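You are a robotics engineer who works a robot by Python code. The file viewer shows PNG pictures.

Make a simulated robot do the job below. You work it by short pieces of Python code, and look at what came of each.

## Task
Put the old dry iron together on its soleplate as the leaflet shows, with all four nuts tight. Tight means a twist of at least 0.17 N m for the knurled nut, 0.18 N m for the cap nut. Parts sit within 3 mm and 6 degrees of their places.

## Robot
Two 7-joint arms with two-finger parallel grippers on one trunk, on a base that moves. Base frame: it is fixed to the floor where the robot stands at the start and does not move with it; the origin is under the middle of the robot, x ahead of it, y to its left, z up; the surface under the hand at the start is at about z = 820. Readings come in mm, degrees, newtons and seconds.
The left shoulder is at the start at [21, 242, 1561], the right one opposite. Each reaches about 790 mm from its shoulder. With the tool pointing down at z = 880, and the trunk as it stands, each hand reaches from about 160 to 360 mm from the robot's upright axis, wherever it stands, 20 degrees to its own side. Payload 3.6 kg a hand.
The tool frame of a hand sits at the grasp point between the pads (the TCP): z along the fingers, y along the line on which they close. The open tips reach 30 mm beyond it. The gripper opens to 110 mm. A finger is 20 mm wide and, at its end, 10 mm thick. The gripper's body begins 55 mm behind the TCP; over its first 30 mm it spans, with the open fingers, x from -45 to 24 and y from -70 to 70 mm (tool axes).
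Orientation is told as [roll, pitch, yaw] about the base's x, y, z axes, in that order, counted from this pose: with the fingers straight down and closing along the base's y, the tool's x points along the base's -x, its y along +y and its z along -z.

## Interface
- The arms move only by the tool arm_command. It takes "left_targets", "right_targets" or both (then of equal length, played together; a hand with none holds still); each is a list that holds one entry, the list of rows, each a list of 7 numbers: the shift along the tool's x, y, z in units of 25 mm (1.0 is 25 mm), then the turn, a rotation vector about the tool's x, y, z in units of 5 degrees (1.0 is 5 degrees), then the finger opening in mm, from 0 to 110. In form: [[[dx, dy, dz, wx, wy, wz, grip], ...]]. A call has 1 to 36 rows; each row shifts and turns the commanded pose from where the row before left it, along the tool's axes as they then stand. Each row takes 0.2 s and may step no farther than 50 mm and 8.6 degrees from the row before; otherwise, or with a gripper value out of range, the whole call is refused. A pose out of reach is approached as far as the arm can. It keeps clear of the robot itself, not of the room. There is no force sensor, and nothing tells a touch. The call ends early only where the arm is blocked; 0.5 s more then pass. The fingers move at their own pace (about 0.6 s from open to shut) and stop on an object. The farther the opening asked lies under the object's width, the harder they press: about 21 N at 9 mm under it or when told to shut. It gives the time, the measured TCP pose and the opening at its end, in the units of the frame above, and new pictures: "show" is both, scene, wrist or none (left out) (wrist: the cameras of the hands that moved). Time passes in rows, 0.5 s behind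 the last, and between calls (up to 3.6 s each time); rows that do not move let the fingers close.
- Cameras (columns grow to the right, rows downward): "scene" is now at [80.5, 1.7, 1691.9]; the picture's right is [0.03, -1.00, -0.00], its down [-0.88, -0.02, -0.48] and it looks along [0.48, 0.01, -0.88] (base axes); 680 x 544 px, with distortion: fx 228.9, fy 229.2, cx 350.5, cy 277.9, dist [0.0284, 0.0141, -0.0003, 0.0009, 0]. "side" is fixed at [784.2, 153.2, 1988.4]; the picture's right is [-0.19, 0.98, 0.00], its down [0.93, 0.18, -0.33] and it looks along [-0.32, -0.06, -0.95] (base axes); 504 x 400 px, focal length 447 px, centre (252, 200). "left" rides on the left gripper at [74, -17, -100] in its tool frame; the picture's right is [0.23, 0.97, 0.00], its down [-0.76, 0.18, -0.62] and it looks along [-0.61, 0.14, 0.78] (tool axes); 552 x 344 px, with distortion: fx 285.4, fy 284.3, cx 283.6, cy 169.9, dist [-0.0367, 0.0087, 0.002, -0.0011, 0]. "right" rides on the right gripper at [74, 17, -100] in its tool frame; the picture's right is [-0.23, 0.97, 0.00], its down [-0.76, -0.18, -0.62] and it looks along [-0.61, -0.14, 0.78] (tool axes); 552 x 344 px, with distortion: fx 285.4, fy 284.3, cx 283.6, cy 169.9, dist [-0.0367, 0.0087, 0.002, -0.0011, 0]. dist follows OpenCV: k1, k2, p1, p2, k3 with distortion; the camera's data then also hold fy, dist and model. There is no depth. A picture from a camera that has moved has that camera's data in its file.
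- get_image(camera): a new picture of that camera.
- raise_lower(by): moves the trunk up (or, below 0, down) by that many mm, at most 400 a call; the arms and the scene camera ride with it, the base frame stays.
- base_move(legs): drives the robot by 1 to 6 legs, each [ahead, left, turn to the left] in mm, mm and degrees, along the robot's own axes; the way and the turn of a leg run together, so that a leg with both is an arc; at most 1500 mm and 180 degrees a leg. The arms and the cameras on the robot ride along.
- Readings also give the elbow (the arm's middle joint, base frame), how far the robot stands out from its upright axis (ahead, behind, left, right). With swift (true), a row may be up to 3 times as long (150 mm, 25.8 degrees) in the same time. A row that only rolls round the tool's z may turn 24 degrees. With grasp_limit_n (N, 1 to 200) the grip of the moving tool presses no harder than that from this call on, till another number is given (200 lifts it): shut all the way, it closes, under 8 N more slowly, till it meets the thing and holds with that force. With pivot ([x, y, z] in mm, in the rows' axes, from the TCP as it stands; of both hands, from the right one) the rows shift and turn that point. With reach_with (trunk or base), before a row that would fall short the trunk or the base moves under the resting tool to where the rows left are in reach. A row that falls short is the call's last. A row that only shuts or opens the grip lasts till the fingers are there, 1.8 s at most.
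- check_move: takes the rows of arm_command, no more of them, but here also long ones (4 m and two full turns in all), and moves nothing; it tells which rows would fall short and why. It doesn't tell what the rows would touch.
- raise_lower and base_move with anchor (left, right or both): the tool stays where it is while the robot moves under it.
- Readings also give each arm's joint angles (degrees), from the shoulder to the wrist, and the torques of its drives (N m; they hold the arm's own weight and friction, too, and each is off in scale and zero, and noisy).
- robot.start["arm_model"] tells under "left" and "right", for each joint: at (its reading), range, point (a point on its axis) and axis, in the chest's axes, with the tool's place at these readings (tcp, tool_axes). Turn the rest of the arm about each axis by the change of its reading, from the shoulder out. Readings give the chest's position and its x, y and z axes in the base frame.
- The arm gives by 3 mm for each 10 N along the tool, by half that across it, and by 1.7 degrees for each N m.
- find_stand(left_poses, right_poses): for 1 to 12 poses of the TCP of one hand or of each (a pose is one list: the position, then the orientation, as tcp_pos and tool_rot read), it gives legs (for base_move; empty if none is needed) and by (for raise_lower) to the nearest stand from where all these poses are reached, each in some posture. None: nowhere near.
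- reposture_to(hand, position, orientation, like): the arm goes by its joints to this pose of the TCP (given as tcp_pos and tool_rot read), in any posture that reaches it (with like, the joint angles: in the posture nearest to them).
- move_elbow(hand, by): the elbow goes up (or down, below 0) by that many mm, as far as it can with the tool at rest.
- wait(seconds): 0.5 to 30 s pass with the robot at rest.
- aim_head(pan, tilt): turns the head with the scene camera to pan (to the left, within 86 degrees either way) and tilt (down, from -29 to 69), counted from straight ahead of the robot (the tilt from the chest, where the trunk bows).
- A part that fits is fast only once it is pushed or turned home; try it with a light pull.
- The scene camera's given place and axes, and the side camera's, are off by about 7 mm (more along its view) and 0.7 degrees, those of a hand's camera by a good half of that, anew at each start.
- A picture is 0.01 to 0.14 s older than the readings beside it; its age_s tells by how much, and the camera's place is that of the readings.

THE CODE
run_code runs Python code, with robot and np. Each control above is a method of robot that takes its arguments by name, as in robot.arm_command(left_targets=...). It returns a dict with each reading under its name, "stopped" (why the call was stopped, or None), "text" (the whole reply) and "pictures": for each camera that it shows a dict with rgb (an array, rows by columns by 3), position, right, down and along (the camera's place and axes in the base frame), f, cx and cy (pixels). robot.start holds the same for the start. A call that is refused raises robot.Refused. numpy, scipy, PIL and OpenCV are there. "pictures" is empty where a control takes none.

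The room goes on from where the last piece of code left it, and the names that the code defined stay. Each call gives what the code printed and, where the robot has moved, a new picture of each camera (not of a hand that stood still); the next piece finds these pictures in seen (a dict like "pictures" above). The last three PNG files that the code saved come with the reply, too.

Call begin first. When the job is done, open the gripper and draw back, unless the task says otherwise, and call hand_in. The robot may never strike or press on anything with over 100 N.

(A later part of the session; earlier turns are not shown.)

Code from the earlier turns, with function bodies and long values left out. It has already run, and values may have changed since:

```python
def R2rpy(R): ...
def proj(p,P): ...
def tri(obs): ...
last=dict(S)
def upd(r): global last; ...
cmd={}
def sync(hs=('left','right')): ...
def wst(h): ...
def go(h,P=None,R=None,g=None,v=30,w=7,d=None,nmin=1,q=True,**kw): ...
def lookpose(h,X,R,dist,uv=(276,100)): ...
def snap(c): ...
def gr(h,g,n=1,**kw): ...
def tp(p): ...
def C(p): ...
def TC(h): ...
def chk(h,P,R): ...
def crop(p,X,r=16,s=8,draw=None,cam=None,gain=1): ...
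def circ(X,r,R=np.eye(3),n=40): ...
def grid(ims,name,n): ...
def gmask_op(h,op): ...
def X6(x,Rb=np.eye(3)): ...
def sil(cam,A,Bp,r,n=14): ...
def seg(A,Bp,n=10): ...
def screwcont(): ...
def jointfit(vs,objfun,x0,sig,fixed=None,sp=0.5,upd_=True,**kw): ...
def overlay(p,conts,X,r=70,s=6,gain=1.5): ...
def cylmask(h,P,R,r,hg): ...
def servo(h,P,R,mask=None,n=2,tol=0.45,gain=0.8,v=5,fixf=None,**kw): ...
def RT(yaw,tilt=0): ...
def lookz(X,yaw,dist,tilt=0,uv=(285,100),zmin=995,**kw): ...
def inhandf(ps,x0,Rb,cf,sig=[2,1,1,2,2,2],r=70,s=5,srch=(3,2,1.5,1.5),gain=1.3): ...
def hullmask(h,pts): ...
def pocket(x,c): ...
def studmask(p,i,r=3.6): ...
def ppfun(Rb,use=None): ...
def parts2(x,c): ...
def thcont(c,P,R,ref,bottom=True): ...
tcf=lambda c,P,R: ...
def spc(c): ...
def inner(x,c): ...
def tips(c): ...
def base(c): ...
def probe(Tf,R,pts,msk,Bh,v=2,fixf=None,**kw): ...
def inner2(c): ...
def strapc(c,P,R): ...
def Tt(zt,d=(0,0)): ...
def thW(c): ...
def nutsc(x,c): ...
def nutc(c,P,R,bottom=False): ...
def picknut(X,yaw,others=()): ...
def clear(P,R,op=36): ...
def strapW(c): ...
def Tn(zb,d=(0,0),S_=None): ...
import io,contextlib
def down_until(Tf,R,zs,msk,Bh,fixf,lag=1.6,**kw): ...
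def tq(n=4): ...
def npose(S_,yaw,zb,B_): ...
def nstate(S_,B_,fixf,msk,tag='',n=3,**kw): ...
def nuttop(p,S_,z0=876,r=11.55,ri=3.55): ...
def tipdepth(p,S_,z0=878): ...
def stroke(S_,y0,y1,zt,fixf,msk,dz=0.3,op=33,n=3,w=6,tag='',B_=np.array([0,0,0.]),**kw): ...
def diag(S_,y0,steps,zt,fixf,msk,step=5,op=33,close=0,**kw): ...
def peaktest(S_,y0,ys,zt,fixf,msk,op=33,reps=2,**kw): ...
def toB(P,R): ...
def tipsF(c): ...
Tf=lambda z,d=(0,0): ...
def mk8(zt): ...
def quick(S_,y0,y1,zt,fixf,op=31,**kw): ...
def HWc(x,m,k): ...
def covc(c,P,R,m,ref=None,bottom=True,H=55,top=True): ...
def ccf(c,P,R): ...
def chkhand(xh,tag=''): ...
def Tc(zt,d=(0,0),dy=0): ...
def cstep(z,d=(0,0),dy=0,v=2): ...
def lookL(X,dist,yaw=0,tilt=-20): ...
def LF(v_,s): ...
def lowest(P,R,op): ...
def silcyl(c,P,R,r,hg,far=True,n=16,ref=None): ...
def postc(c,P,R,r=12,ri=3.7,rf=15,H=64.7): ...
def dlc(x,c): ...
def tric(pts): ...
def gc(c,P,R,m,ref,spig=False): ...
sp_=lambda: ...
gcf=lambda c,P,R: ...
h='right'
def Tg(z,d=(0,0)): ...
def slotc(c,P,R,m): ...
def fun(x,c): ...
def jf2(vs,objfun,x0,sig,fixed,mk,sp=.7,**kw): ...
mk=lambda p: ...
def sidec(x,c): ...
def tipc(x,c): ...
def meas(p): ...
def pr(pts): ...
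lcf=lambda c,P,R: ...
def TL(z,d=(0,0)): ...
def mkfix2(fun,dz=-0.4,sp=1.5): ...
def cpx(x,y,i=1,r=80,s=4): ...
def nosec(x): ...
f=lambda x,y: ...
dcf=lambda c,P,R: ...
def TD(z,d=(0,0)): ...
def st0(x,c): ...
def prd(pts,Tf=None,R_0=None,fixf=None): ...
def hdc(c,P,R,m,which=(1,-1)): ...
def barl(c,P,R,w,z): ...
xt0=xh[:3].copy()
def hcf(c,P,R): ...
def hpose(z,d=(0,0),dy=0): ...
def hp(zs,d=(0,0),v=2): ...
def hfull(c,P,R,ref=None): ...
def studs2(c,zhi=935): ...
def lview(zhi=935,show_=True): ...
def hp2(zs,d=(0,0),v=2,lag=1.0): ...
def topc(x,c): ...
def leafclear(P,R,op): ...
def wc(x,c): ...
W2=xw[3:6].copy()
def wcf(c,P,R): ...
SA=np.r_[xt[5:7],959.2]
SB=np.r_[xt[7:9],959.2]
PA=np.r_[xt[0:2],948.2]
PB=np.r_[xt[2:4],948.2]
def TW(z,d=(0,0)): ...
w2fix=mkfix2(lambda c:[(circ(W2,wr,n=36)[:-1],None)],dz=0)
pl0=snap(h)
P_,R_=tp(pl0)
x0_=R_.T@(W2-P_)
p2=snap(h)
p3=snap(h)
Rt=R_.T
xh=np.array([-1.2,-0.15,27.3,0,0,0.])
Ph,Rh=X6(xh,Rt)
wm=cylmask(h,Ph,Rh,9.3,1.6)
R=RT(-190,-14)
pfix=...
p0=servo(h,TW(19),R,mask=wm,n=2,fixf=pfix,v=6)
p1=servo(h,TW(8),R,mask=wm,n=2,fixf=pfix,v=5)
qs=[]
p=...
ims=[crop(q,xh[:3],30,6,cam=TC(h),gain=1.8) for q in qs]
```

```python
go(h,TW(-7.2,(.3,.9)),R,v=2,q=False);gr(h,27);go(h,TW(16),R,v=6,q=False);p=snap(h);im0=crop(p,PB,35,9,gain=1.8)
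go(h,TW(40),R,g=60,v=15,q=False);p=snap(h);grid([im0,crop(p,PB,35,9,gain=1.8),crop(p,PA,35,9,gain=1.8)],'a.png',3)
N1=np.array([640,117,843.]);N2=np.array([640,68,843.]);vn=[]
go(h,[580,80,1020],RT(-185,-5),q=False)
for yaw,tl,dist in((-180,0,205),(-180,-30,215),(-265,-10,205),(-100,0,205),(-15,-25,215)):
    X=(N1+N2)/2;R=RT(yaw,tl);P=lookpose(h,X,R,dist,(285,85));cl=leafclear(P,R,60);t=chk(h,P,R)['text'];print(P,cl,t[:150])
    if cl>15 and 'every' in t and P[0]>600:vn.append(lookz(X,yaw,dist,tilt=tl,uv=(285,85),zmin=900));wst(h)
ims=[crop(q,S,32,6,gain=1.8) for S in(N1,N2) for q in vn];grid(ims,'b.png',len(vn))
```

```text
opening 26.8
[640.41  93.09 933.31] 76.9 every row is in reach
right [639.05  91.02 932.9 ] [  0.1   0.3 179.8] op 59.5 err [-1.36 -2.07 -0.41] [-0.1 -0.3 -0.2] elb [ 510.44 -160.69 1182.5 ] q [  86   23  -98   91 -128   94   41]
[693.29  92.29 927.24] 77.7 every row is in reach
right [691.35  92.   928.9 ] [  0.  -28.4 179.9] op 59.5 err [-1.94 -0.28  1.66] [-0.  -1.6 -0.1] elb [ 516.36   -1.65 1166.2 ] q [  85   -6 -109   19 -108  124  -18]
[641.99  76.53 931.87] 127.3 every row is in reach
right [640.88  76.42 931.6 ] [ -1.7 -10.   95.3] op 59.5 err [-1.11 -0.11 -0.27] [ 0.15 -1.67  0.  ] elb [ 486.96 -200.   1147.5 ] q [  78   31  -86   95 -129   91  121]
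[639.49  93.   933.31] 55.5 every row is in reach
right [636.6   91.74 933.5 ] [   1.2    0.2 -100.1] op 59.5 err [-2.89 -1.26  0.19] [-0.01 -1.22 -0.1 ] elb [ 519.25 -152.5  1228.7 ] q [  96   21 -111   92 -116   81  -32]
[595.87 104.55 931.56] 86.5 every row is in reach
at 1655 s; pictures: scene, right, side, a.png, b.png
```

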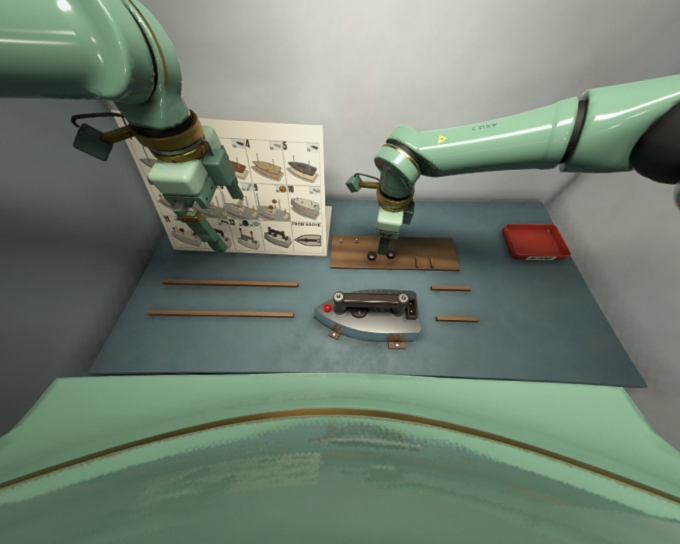

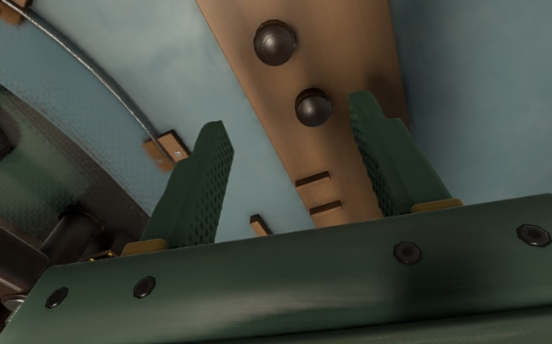

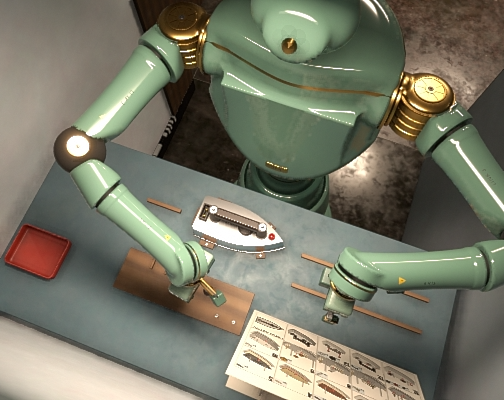

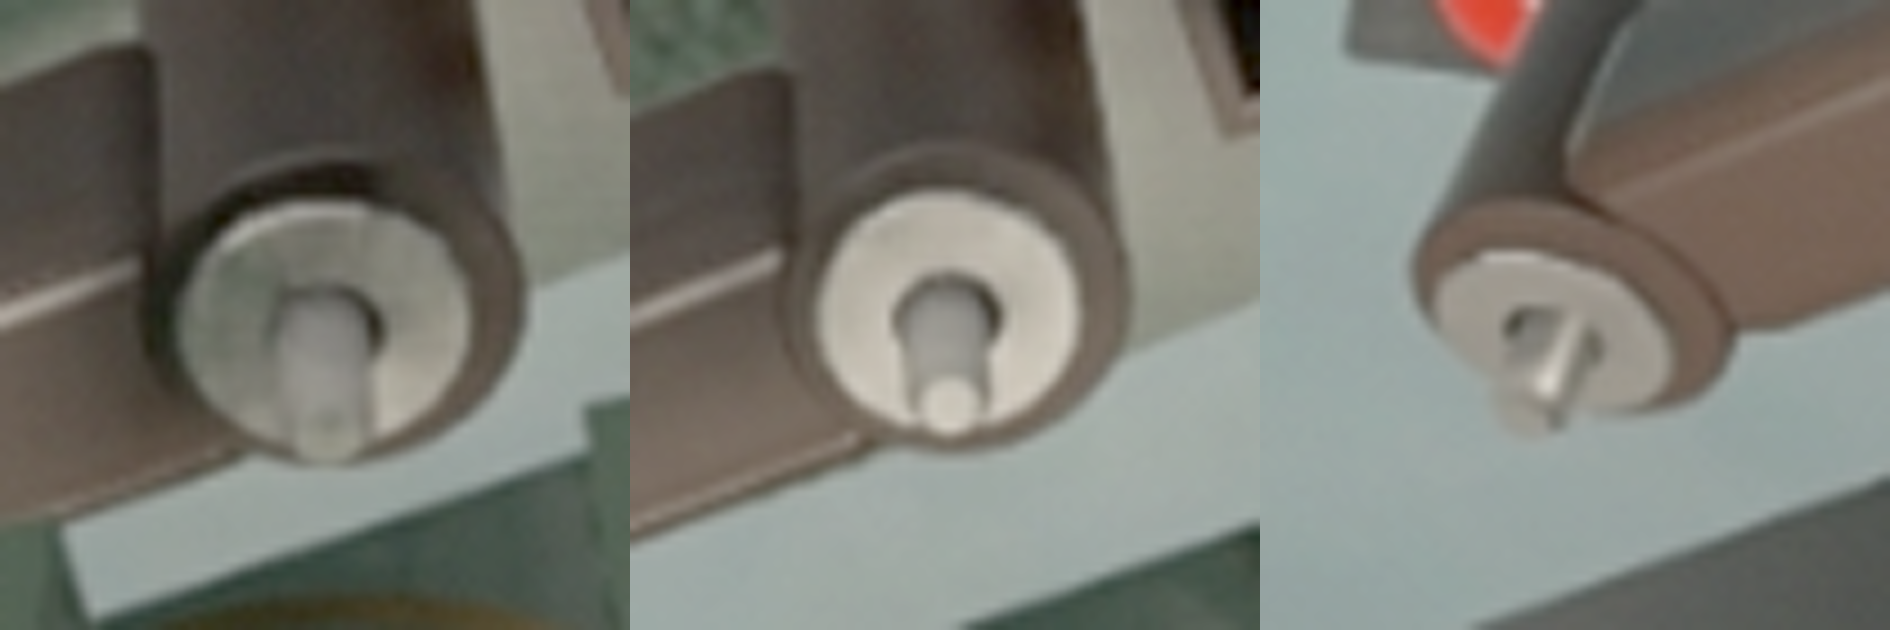

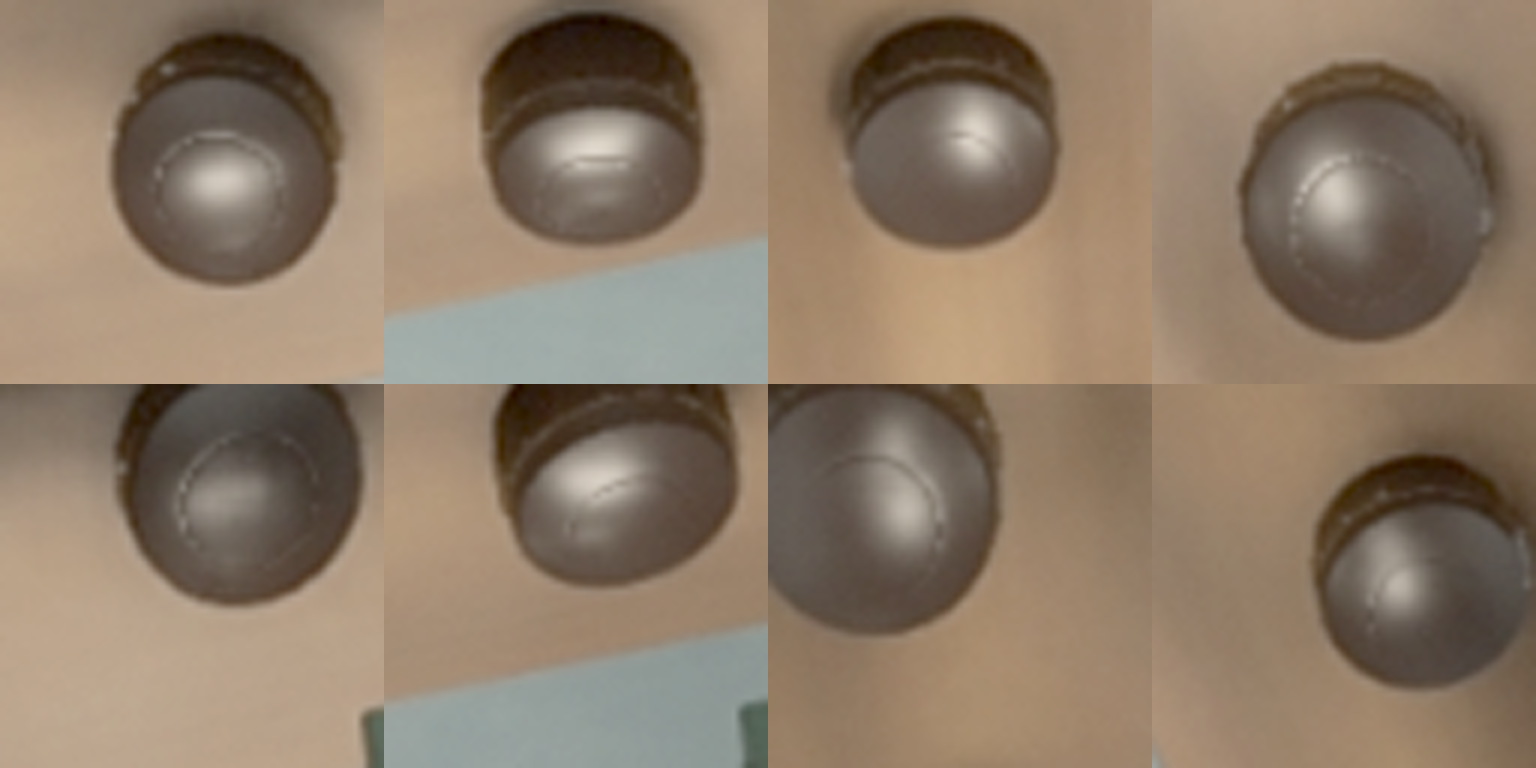

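```python
def ptof(q,S,uv,i,j):return (C(q),np.round(proj(C(q),S))-32+(np.array(uv)-[384*i,384*j]+.5)/6-.5)
A1,e1=tri([ptof(q,N1,uv,i,0) for i,(q,uv) in enumerate(zip(vn,[(224,182),(597,177),(954,165),(1364,220)]))])
A2,e2=tri([ptof(q,N2,uv,i,1) for i,(q,uv) in enumerate(zip(vn,[(246,485),(628,503),(868,512),(1424,596)]))]);print(A1,e1,A2,e2)
def capc(c,P,R,m,ref=None,n=20):
    # P: centre of the top rim; m: rim radius, body radius, height to the bottom
    P0,Rr=ref or (P,R);d=Rr.T@(c['position']-P0);a0=np.arctan2(d[1],d[0]);a=a0+np.linspace(-1.35,1.35,n);up_=R[:,2]
    o=[(circ(P,m[0],R,36)[:-1],None),(P-up_*m[2]+np.c_[m[1]*np.cos(a),m[1]*np.sin(a),0*a]@R.T,None)]
    if np.hypot(d[0],d[1])>0.45*abs(d[2]):o+=sil(c,P-up_*m[2]*.4,P-up_*m[2]*.9,m[1],5)
    return o
I3=np.eye(3)
xc=jointfit(vn,lambda x,c:capc(c,x[:3],I3,x[6:9],(A1,I3))+capc(c,x[3:6],I3,x[6:9],(A2,I3)),np.r_[A1,A2,12.2,13,16],[1.5]*6+[.5,.5,2],sp=.7,srch=(6,4,2,1.5))
N1=xc[:3].copy();N2=xc[3:6].copy();mcap=xc[6:9].copy()
ims=[overlay(q,capc(C(q),S,I3,mcap),S,32,6,gain=1.8) for S in(N1,N2) for q in vn];grid(ims,'b.png',len(vn))
```

```text
[640.46 113.99 841.26] [0.4, 1.1, 0.5, 0.6] [648.03  61.13 841.15] [0.2, 0.5, 0.4, 0.5]
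jointfit [640.55, 114.2, 841.91, 648.01, 61.34, 841.89, 12.29, 13.2, 13.22] views [0.5, 0.1, -0.2, -0.3, -0.5, -0.4, -0.1, -0.2, 0.6, 0.1, 0.8, -0.1]
at 1655 s; pictures: b.png
```

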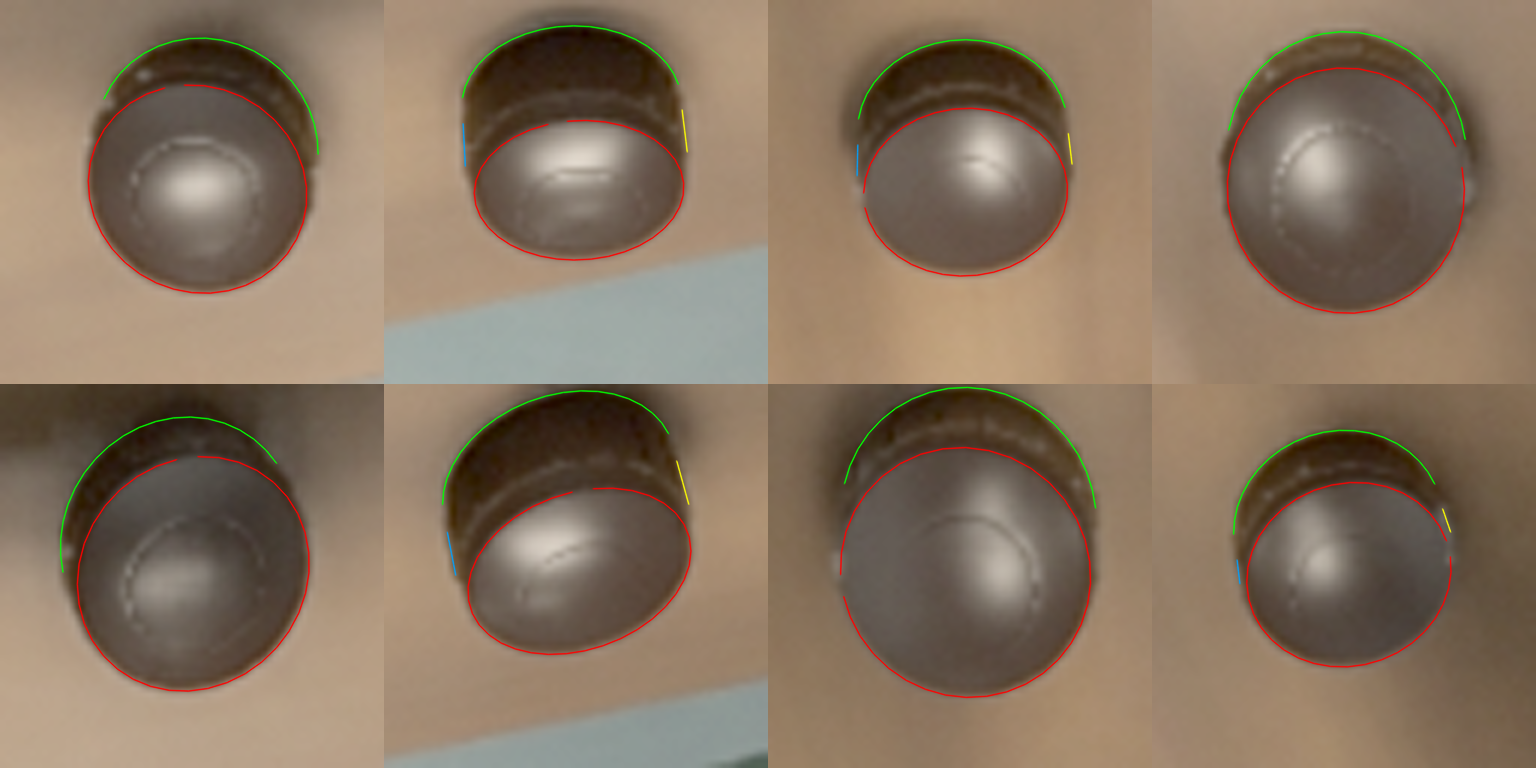

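```python
def pickcap(N,yaw):
    global xh,Rt,xt0,ccf
    R=RT(yaw);PN=np.r_[N[:2],860.3]
    fx=mkfix2(lambda c:capc(c,N,I3,mcap),dz=0)
    go(h,PN+[0,0,50],R,g=38,v=20,q=False)
    servo(h,PN+[0,0,18],R,n=2,fixf=fx,v=12)
    p=servo(h,PN,R,n=4,tol=.35,fixf=fx,v=6)
    P_,R_=tp(p);x0=R_.T@(N-P_);print('nut in tool',x0)
    gr(h,0,grasp_limit_n=7);gr(h,0,n=2,grasp_limit_n=200)
    p1=snap(h);go(h,d=(0,0,15),v=5,q=False);p2=snap(h)
    Rt=R_.T;xt0=x0.copy();ccf=lambda c,P,R:capc(c,P,R,mcap,(xt0,Rt));ims=[]
    for q in(p,p1,p2):
        x,im=inhandf([q],np.r_[x0,0,0,0],Rt,ccf,sig=[1,1,.4,1,2,.01],r=45,s=7,gain=1.8);ims.append(im)
    xh=x;grid(ims,'a.png',3)
pickcap(N1,-70)
```

```text
fix [-0.32, 0.77, 0.0] tool-cmd [-1.15, -0.37, 0.1] [0.15, -1.29, -0.2]
fix [-0.69, 0.14, 0.0] tool-cmd [0.78, -1.05, -0.8] [0.07, -0.78, 0.36]
fix [-0.07, -0.1, 0.0] tool-cmd [0.19, -0.28, -0.7] [-0.28, -0.4, -0.08]
fix [-0.14, 0.05, 0.0] tool-cmd [-0.48, 0.42, 1.6] [-0.25, -0.4, -0.05]
fix [-0.02, 0.31, 0.0] tool-cmd [0.41, 0.04, 0.3] [0.22, 0.1, -0.01]
fix [-0.06, 0.3, 0.0] tool-cmd [0.24, 0.21, 0.3] [0.22, 0.1, -0.01]
nut in tool [-0.19 -0.29 18.69]
opening 25.8
opening 25.1
edgefit [-0.21, -0.27, 18.63, 0.04, 0.78, 0.0] n 65 med 0.19 sd [0.16, 0.08, 0.32, 0.49, 0.5, 0.01]
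edgefit [-0.08, 0.07, 18.54, -0.59, 1.1, 0.0] n 37 med 0.22 sd [0.2, 0.15, 0.39, 0.83, 0.55, 0.01]
edgefit [-0.17, -0.09, 18.77, -0.52, 1.33, 0.0] n 33 med 0.15 sd [0.19, 0.13, 0.35, 0.77, 0.52, 0.01]
at 1663 s; pictures: scene, right, side, a.png
```

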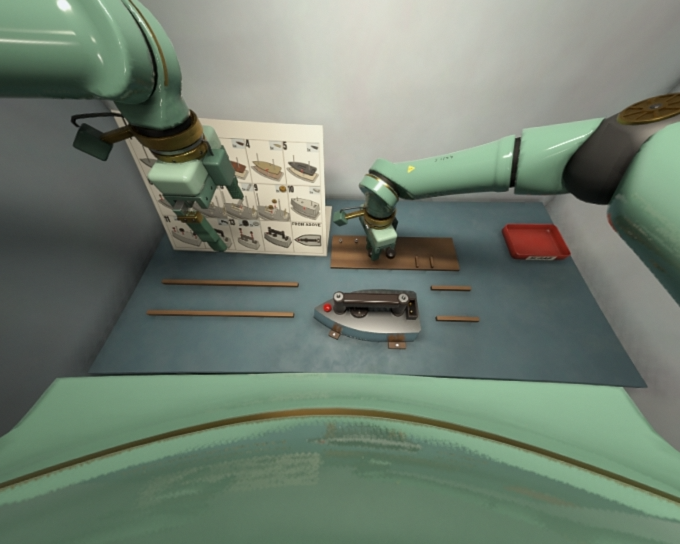

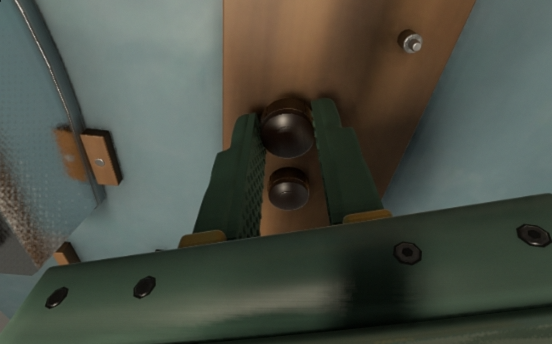

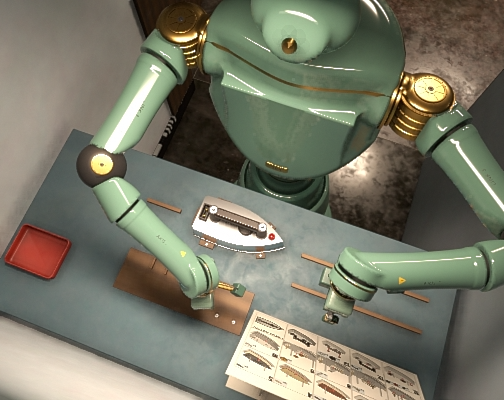

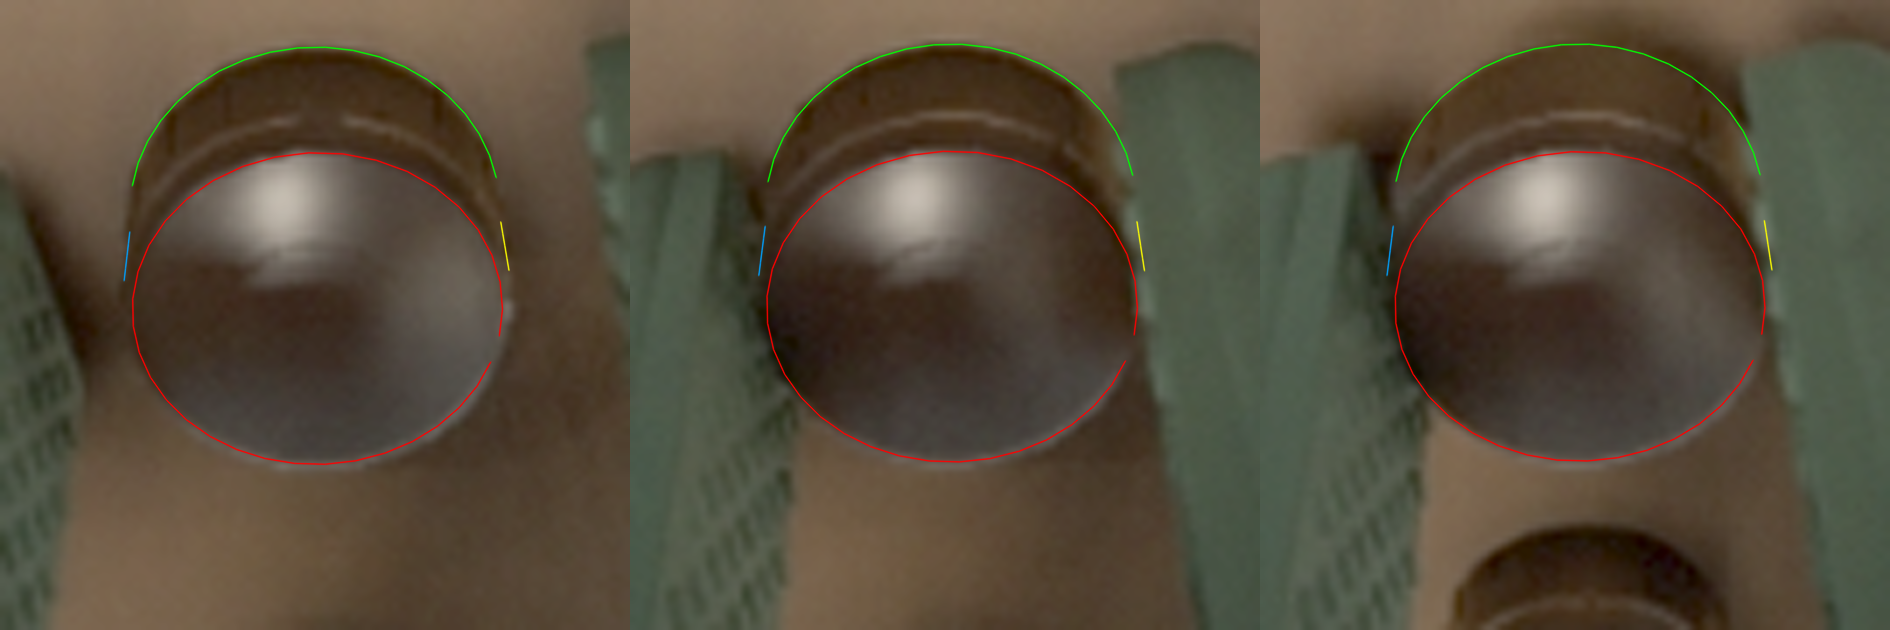

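```python
xh=np.array([-0.15,-0.02,18.65,0,0,0.]);Bh=xh[:3]+[0,0,13.25]
go(h,[600,120,1000],v=20,q=False)
r=upd(robot.raise_lower(by=70));sync();r=upd(robot.base_move(legs=[[-30,0,0]]));sync();wst('left');wst(h)
SS=SA;R=RT(-60);go(h,TW(38),R,v=20)
Ph,Rh=X6(xh,Rt);cm=cylmask(h,Ph,Rh,13.8,13.5)
va=[snap(h)]
for y in(-20,0,10):print(y,chk(h,*npose(SA,y,-8,Bh))['text'][:200])
go(h,TW(38),RT(-150),w=7);va.append(snap(h))
for y in(-270,-290,-300):print(y,chk(h,*npose(SA,y,-8,Bh))['text'][:200])
def wsh(i):
    S=(SA,SB)[i];return np.r_[S[:2],949.7]
ims=[crop(q,SA,50,7,draw=[circ(SA,1.9),circ(PA,11.85),circ(wsh(0),8.8)],gain=1.6) for q in va];grid(ims,'a.png',2)
```

```text
left [ 542.19  391.58 1138.5 ] [ -0.3   0.1 -90. ] op 110.0 err [0. 0. 0.] [0. 0. 0.] elb [ 391.28  639.53 1334.5 ] q [ 101   50  -95  116  129 -108   10]
right [ 570.61  119.35 1069.2 ] [ -0.   -0.1 -70. ] op 24.8 err [0. 0. 0.] [0. 0. 0.] elb [ 473.24 -139.   1350.6 ] q [ 103   18 -111   97 -107   84  -59]
right [ 465.59  195.19 1029.5 ] [  0.1  -0.1 -60.2] op 24.8 err [-0.49 -0.42  0.4 ] [-0.04 -0.14 -0.2 ] elb [ 485.31  -73.37 1323.9 ] q [  98    6 -112  108 -115   81  -42]
-20 every row is in reach
0 every row is in reach
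10 every row is in reach
right [ 466.17  195.39 1029.1 ] [  -0.1   -0.2 -149.9] op 24.8 err [ 0.09 -0.22 -0.  ] [-0.01  0.22  0.1 ] elb [ 481.86  -86.58 1276.3 ] q [  89    9 -102  107 -126   94   41]
-270 every row is in reach
-290 every row is in reach
-300 every row is in reach
at 1673 s; pictures: scene, right, left, side, a.png
```

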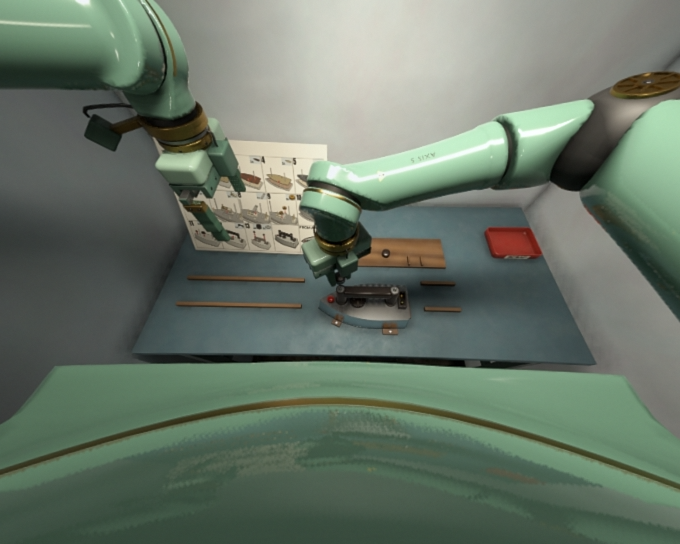

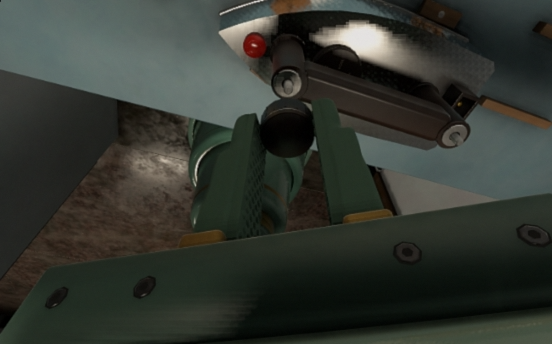

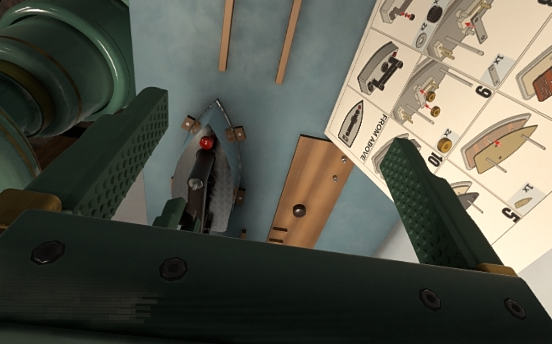

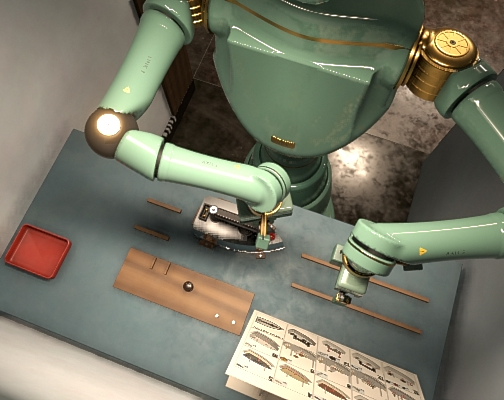

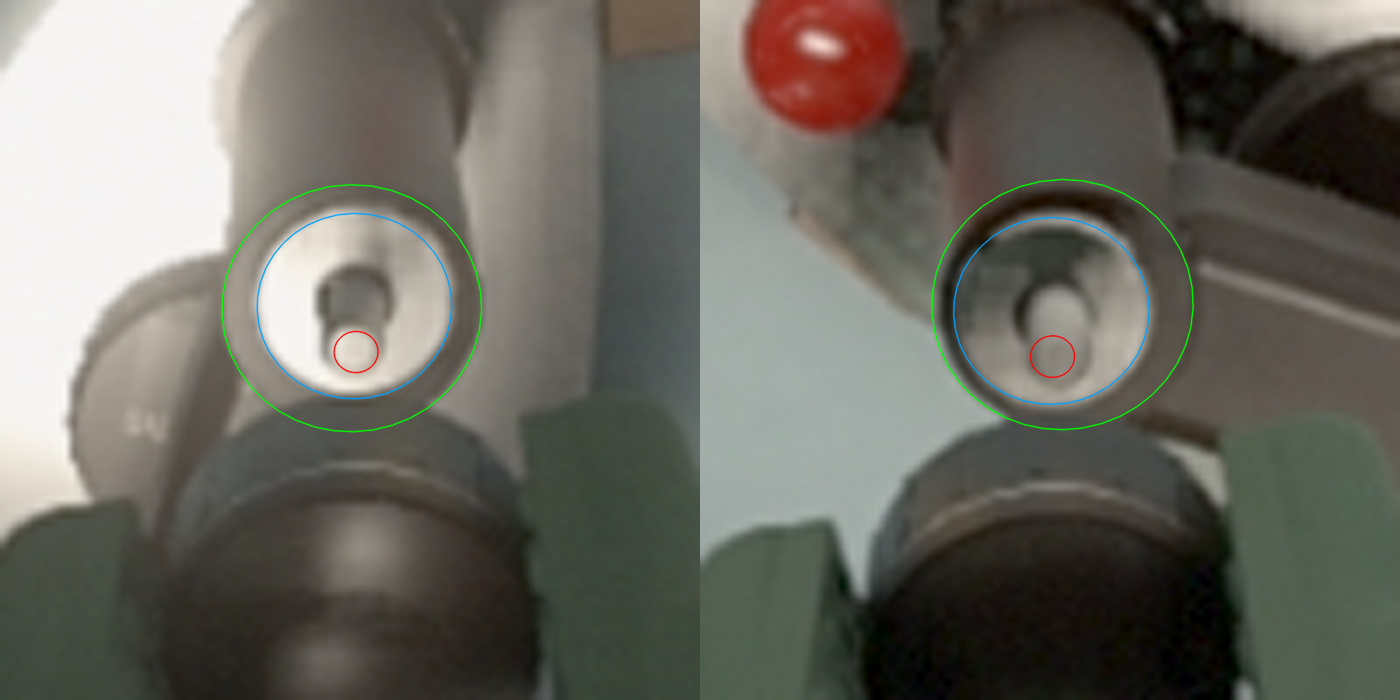

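```python
for y in(-200,-255,-105,-15):
    go(h,npose(SA,y,39,Bh)[0],RT(y),w=8,q=False) if abs(y-R2rpy(cmd[h][1])[2])%360<170 or 1 else None
    va.append(snap(h))
    if y==-255:go(h,R=RT(-180),w=8,q=False)
def barc(c,P0,P1,w=11.3,zt=946.0,zb=927.0):
    ax=(P0-P1)[:2];ax=ax/np.linalg.norm(ax);nn=np.array([-ax[1],ax[0]]);o=[];cpos=c['position']
    for s in(1,-1):
        side=(cpos[:2]-P0[:2])@nn*s
        z=zb if side>w+8 else zt
        if w-6<side<=w+8:continue
        ww=w if z==zt else w-.3
        if side<-25:ww=w-1.2;z=zt+1
        o.append((seg(np.r_[P0[:2]-ax*16+s*ww*nn,z],np.r_[P1[:2]+ax*16+s*ww*nn,z],16),None))
    return o
LNs=np.array([466.56,222.05,893.0]);DLs=np.array([465.2,152.8,894.8])
def land(x,c,wa=True):
    o=[(circ(np.r_[x[0:2],948.2],11.85,n=30)[:-1],None),(circ(np.r_[x[2:4],948.2],11.85,n=24)[:-1],None)]
    o+=[(circ(np.r_[x[4:6],949.4],8.9,n=24)[:-1],None),(circ(np.r_[x[6:8],949.4],8.9,n=24)[:-1],None)]
    o+=[(circ(np.r_[x[8:10],959.2],1.9,n=14)[:-1],None),(circ(np.r_[x[10:12],959.2],1.9,n=14)[:-1],None)]
    o+=silcyl(c,np.r_[x[12:14],893.],I3,8.65,8.2,ref=(LNs,I3))
    o+=[(a+x[14:17],None) for a,_ in screwcont()]
    return o
def hmask(p):
    return gmask_op(h,p['op'])|cm
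x0=np.r_[PA[:2],PB[:2],SA[:2],SB[:2],SA[:2],SB[:2],LNs[:2],-.5,-1,0]
xL=jf2(va,land,x0,[1]*17,None,lambda p:(hmask(p),None),sp=.6,srch=(4,3,2,1.5))
ims=[overlay(q,land(xL,C(q)),SA,80,4,gain=1.6) for q in va];grid(ims,'a.png',3)
```

```text
jf2 [466.08, 194.43, 464.83, 68.63, 466.33, 195.88, 465.59, 68.49, 465.67, 195.41, 465.29, 69.01, 465.62, 221.79, -0.35, 0.46, 0.15] views [0.3, -0.3, -0.6, 0.1, 0.6, -0.2, -0.0, 0.6, 0.3, -0.3, -0.7, 0.1, -0.1, -0.7, -0.4, 0.4, 0.3, 0.1]
at 1684 s; pictures: scene, right, side, a.png
```

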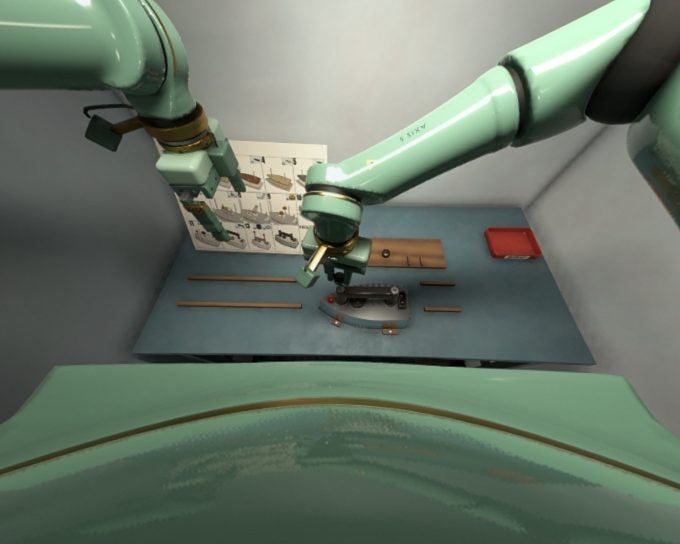

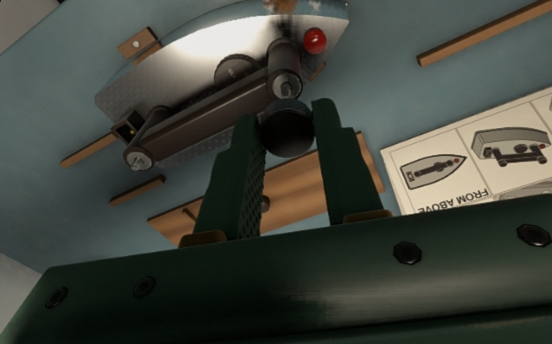

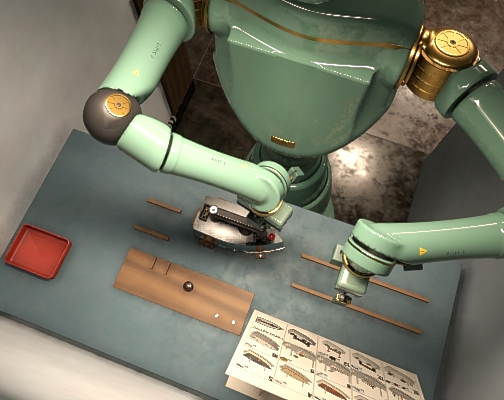

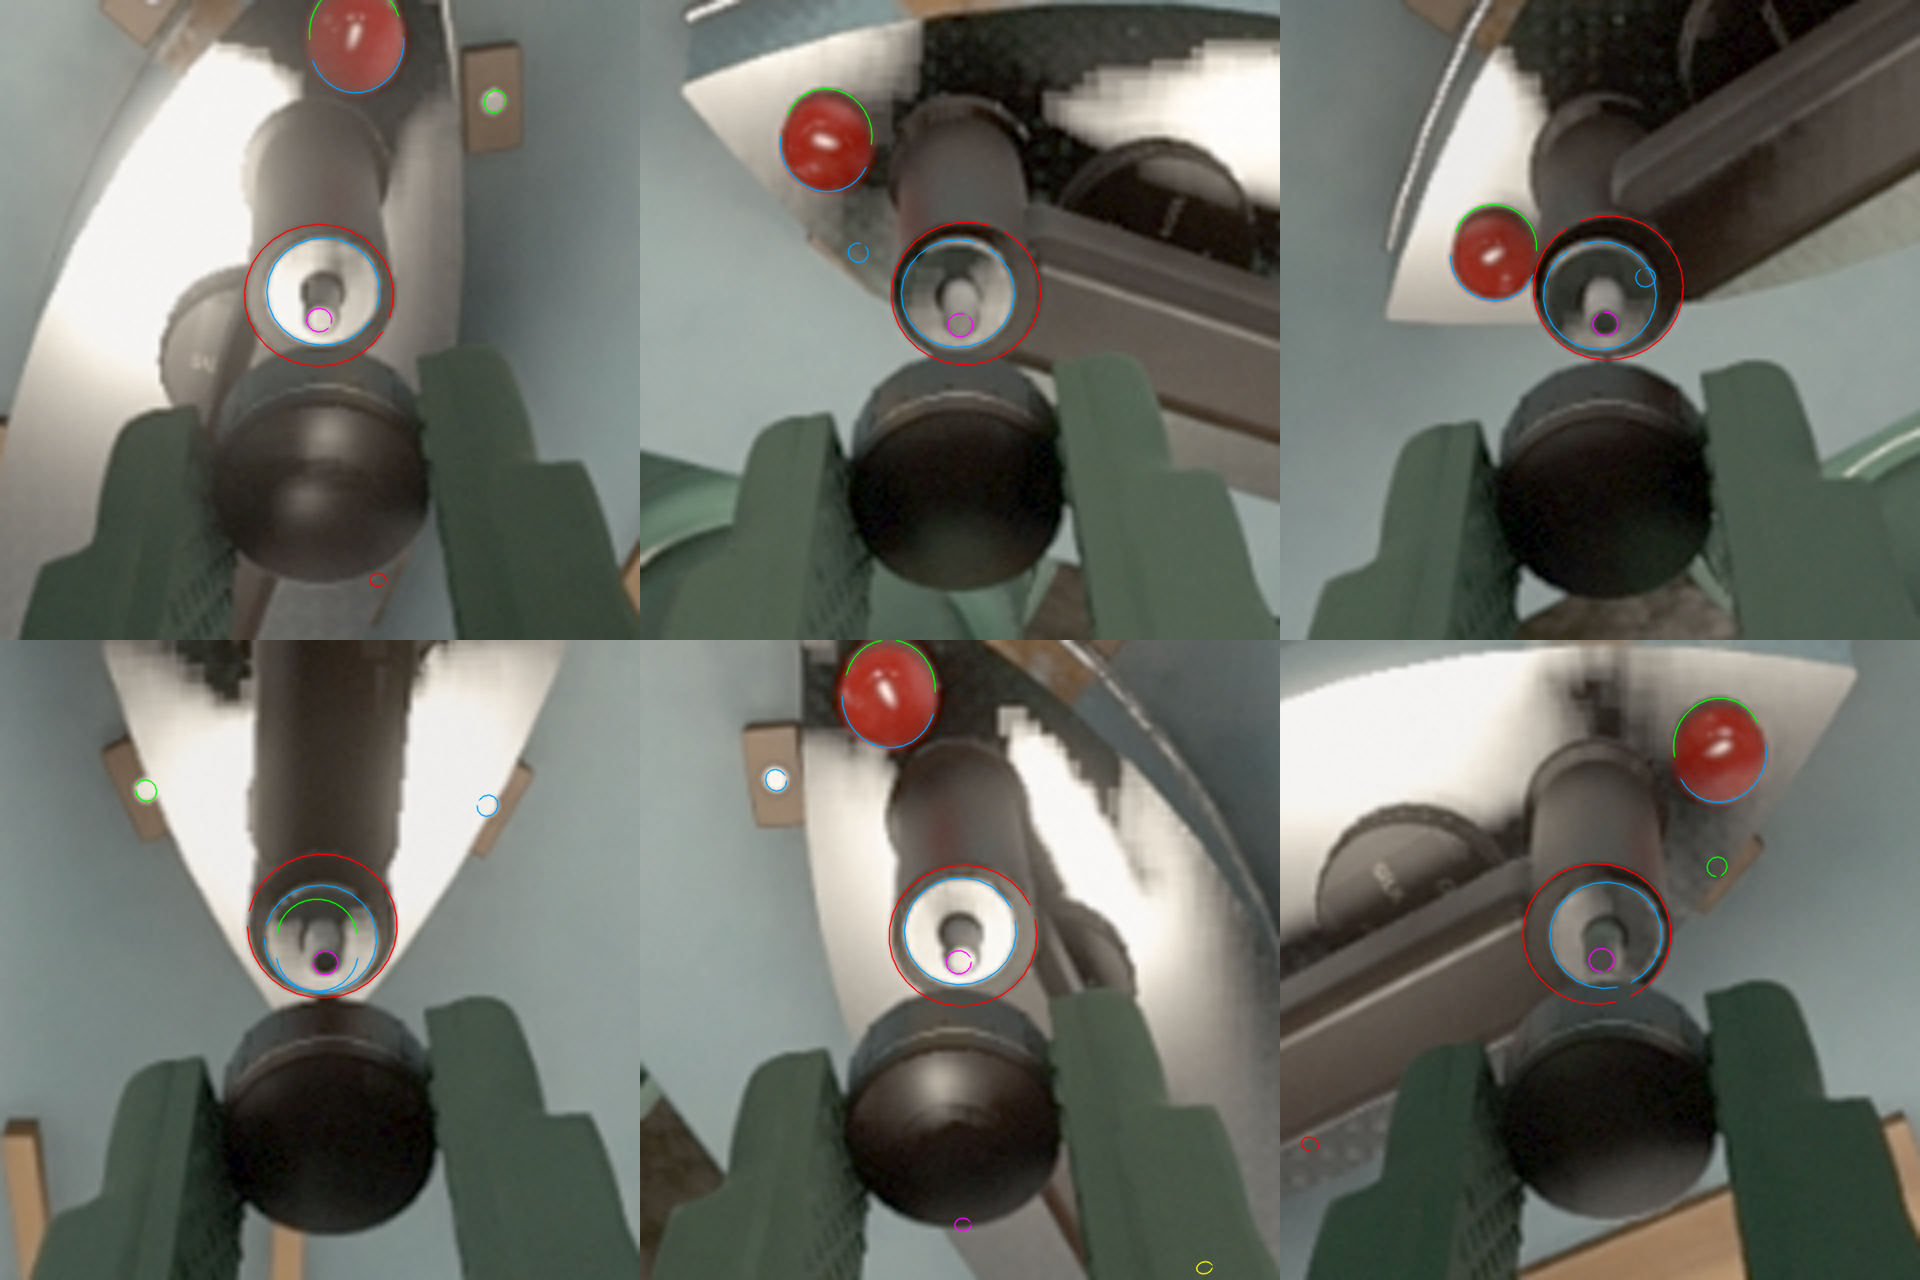

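```python
SA=np.r_[xL[8:10],959.2];SB=np.r_[xL[10:12],959.2];SS=SA
def landA(c):
    o=land(xL,c);return o[:4]+[o[5]]+silcyl(c,np.r_[xL[12:14],893.],I3,8.65,8.2,ref=(LNs,I3))
afix=mkfix2(landA,dz=0,sp=1.0)
R=RT(-15)
p0=servo(h,TW(20),R,mask=cm,n=2,fixf=afix,v=8)
p1=servo(h,TW(3),R,mask=cm,n=4,tol=.35,fixf=afix,v=5)
p,zz=down_until(TW,R,[0.5,-1.5,-3,-4.5,-6,-7.5,-9,-10.5],cm,Bh,afix,lag=1.6)
ims=[overlay(q,q['fx'],SA,80,4,gain=1.6) for q in(p0,p1,p)];grid(ims,'a.png',3)
x,im=inhandf([p],xh,Rt,ccf,sig=[1,1,.4,1,2,.01],r=45,s=7,gain=1.8)
```

```text
fix [0.72, -0.44, 0.0] tool-cmd [0.71, 0.29, -1.0] [-0.08, -0.21, -0.11]
fix [0.13, 0.66, 0.0] tool-cmd [-0.53, 0.78, -0.0] [-0.08, -0.19, -0.11]
fix [1.34, 0.63, 0.0] tool-cmd [-0.34, 0.3, -0.9] [-0.11, -0.14, -0.07]
fix [-0.16, 0.46, 0.0] tool-cmd [-0.03, 0.14, 1.7] [0.01, 0.3, 0.24]
fix [0.16, -0.92, 0.0] tool-cmd [0.49, -0.56, -1.0] [-0.06, 0.33, 0.22]
fix [0.34, -0.22, 0.0] tool-cmd [-0.56, 0.19, 0.4] [-0.04, -0.25, -0.19]
cmd 0.5 (0, 0) -> [-0.48  0.1   1.3 ] raw [-1.1  0.4  1.3] rot [-0.  -0.2 -0.2]
    torq [13.51, -0.78, 5.92, -0.06, -0.19, -0.21, -0.03]
cmd -1.5 (0, 0) -> [-1.    0.39  0.2 ] raw [-1.7  0.8  0.2] rot [-0.  -0.3 -0.2]
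    torq [12.68, -1.22, 5.35, -0.72, -0.24, -0.3, -0.1]
edgefit [1.4, 0.2, 18.09, 0.89, -6.32, 0.0] n 34 med 0.22 sd [0.27, 0.15, 0.49, 1.04, 0.57, 0.01]
at 1690 s; pictures: scene, right, side, a.png
```

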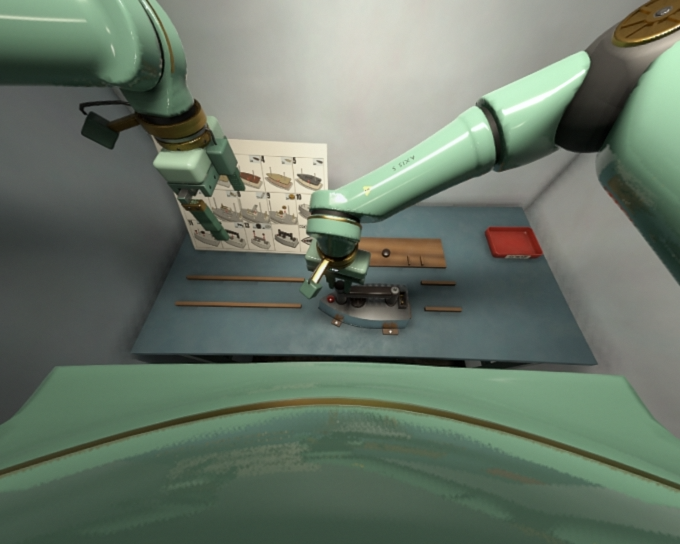

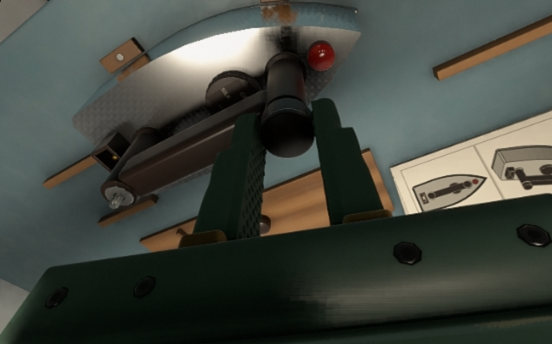

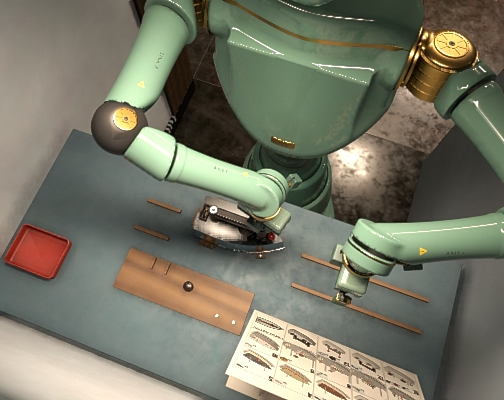

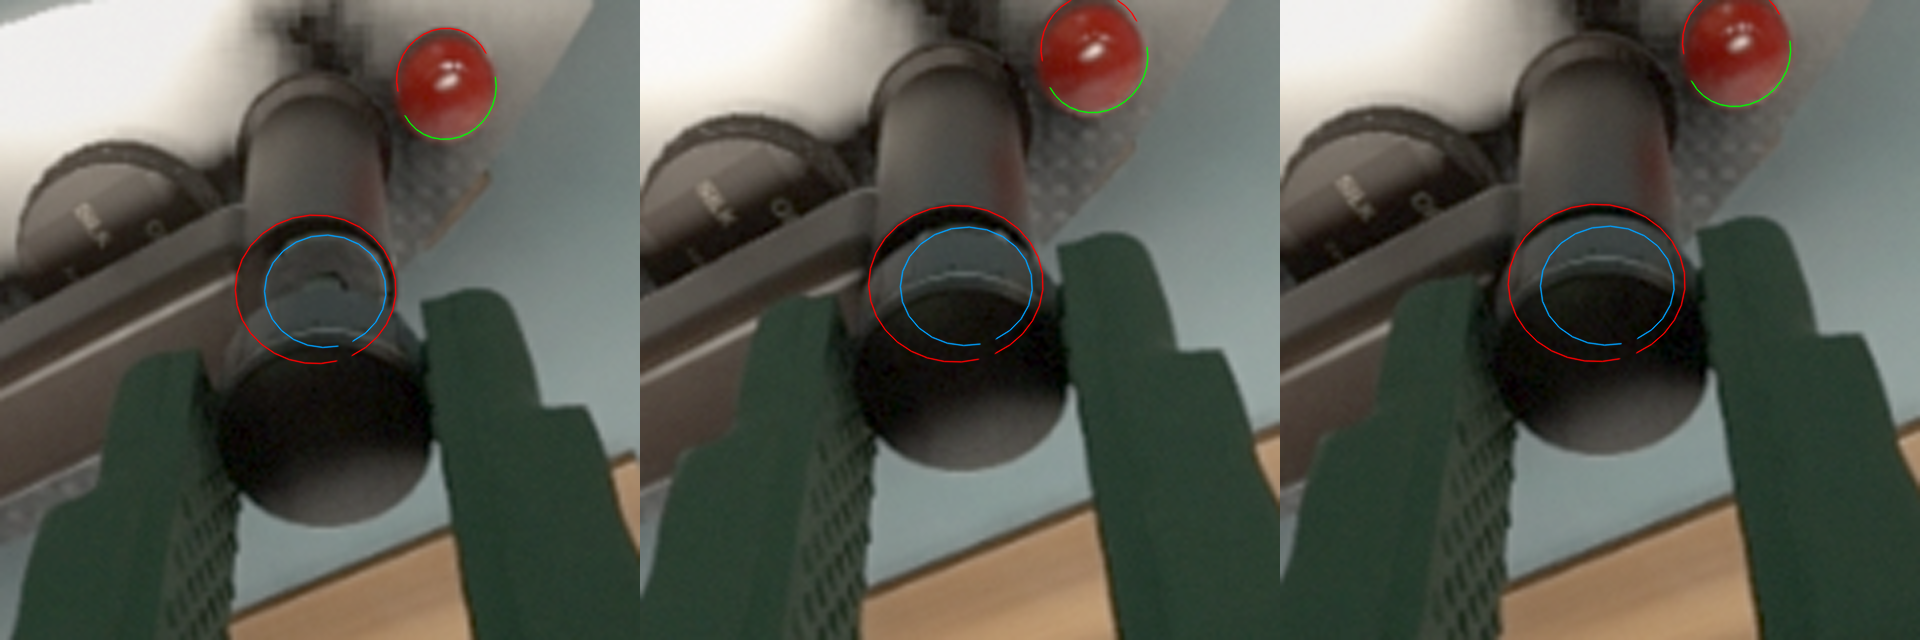

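```python
def prc(pts,fixf):
    for z,d in pts:
        go(h,TW(z,d),R,v=2,q=False);p=snap(h)
        with contextlib.redirect_stdout(io.StringIO()):p['fx']=fixf(p,mask=cm)
        P_,R_=tp(p);print(z,d,(P_+R_@Bh-SS).round(2),'raw',(p['tcp'][0]+R_@Bh-SS).round(1),last['right_joint torques'])
    return p
p=prc([(-1,(1,-.3)),(-1.5,(1.6,-.3))],afix)
def ccf2(c,P,R_):
    a=np.linspace(1.9,4.4,20);return [(circ(P,mcap[0],R_,36)[:-1],None)]
x,im=inhandf([p],xh,Rt,ccf2,sig=[1,1,.2,1,2,.01],r=45,s=7,gain=2.2)
x,im0=inhandf([va[0]],xh,Rt,ccf2,sig=[1,1,.2,1,2,.01],r=45,s=7,gain=2.2);grid([im0,im],'a.png',2)
```

```text
-1 (1, -0.3) [ 0.07  0.08 -0.3 ] raw [-1.6 -0.7 -0.3] [14.35, -0.13, 6.38, 0.89, -0.02, -0.21, -0.06]
-1.5 (1.6, -0.3) [ 0.88  0.12 -0.4 ] raw [ 0.2 -1.1 -0.4] [13.23, -1.15, 6.23, -0.12, -0.06, -0.15, -0.11]
edgefit [0.43, -0.06, 18.63, -0.41, -2.24, 0.0] n 19 med 0.1 sd [0.15, 0.14, 0.2, 0.93, 0.85, 0.01]
edgefit [-0.11, -0.19, 18.65, -0.38, 2.35, 0.0] n 19 med 0.08 sd [0.15, 0.16, 0.2, 0.94, 0.74, 0.01]
at 1691 s; pictures: scene, side, a.png
```

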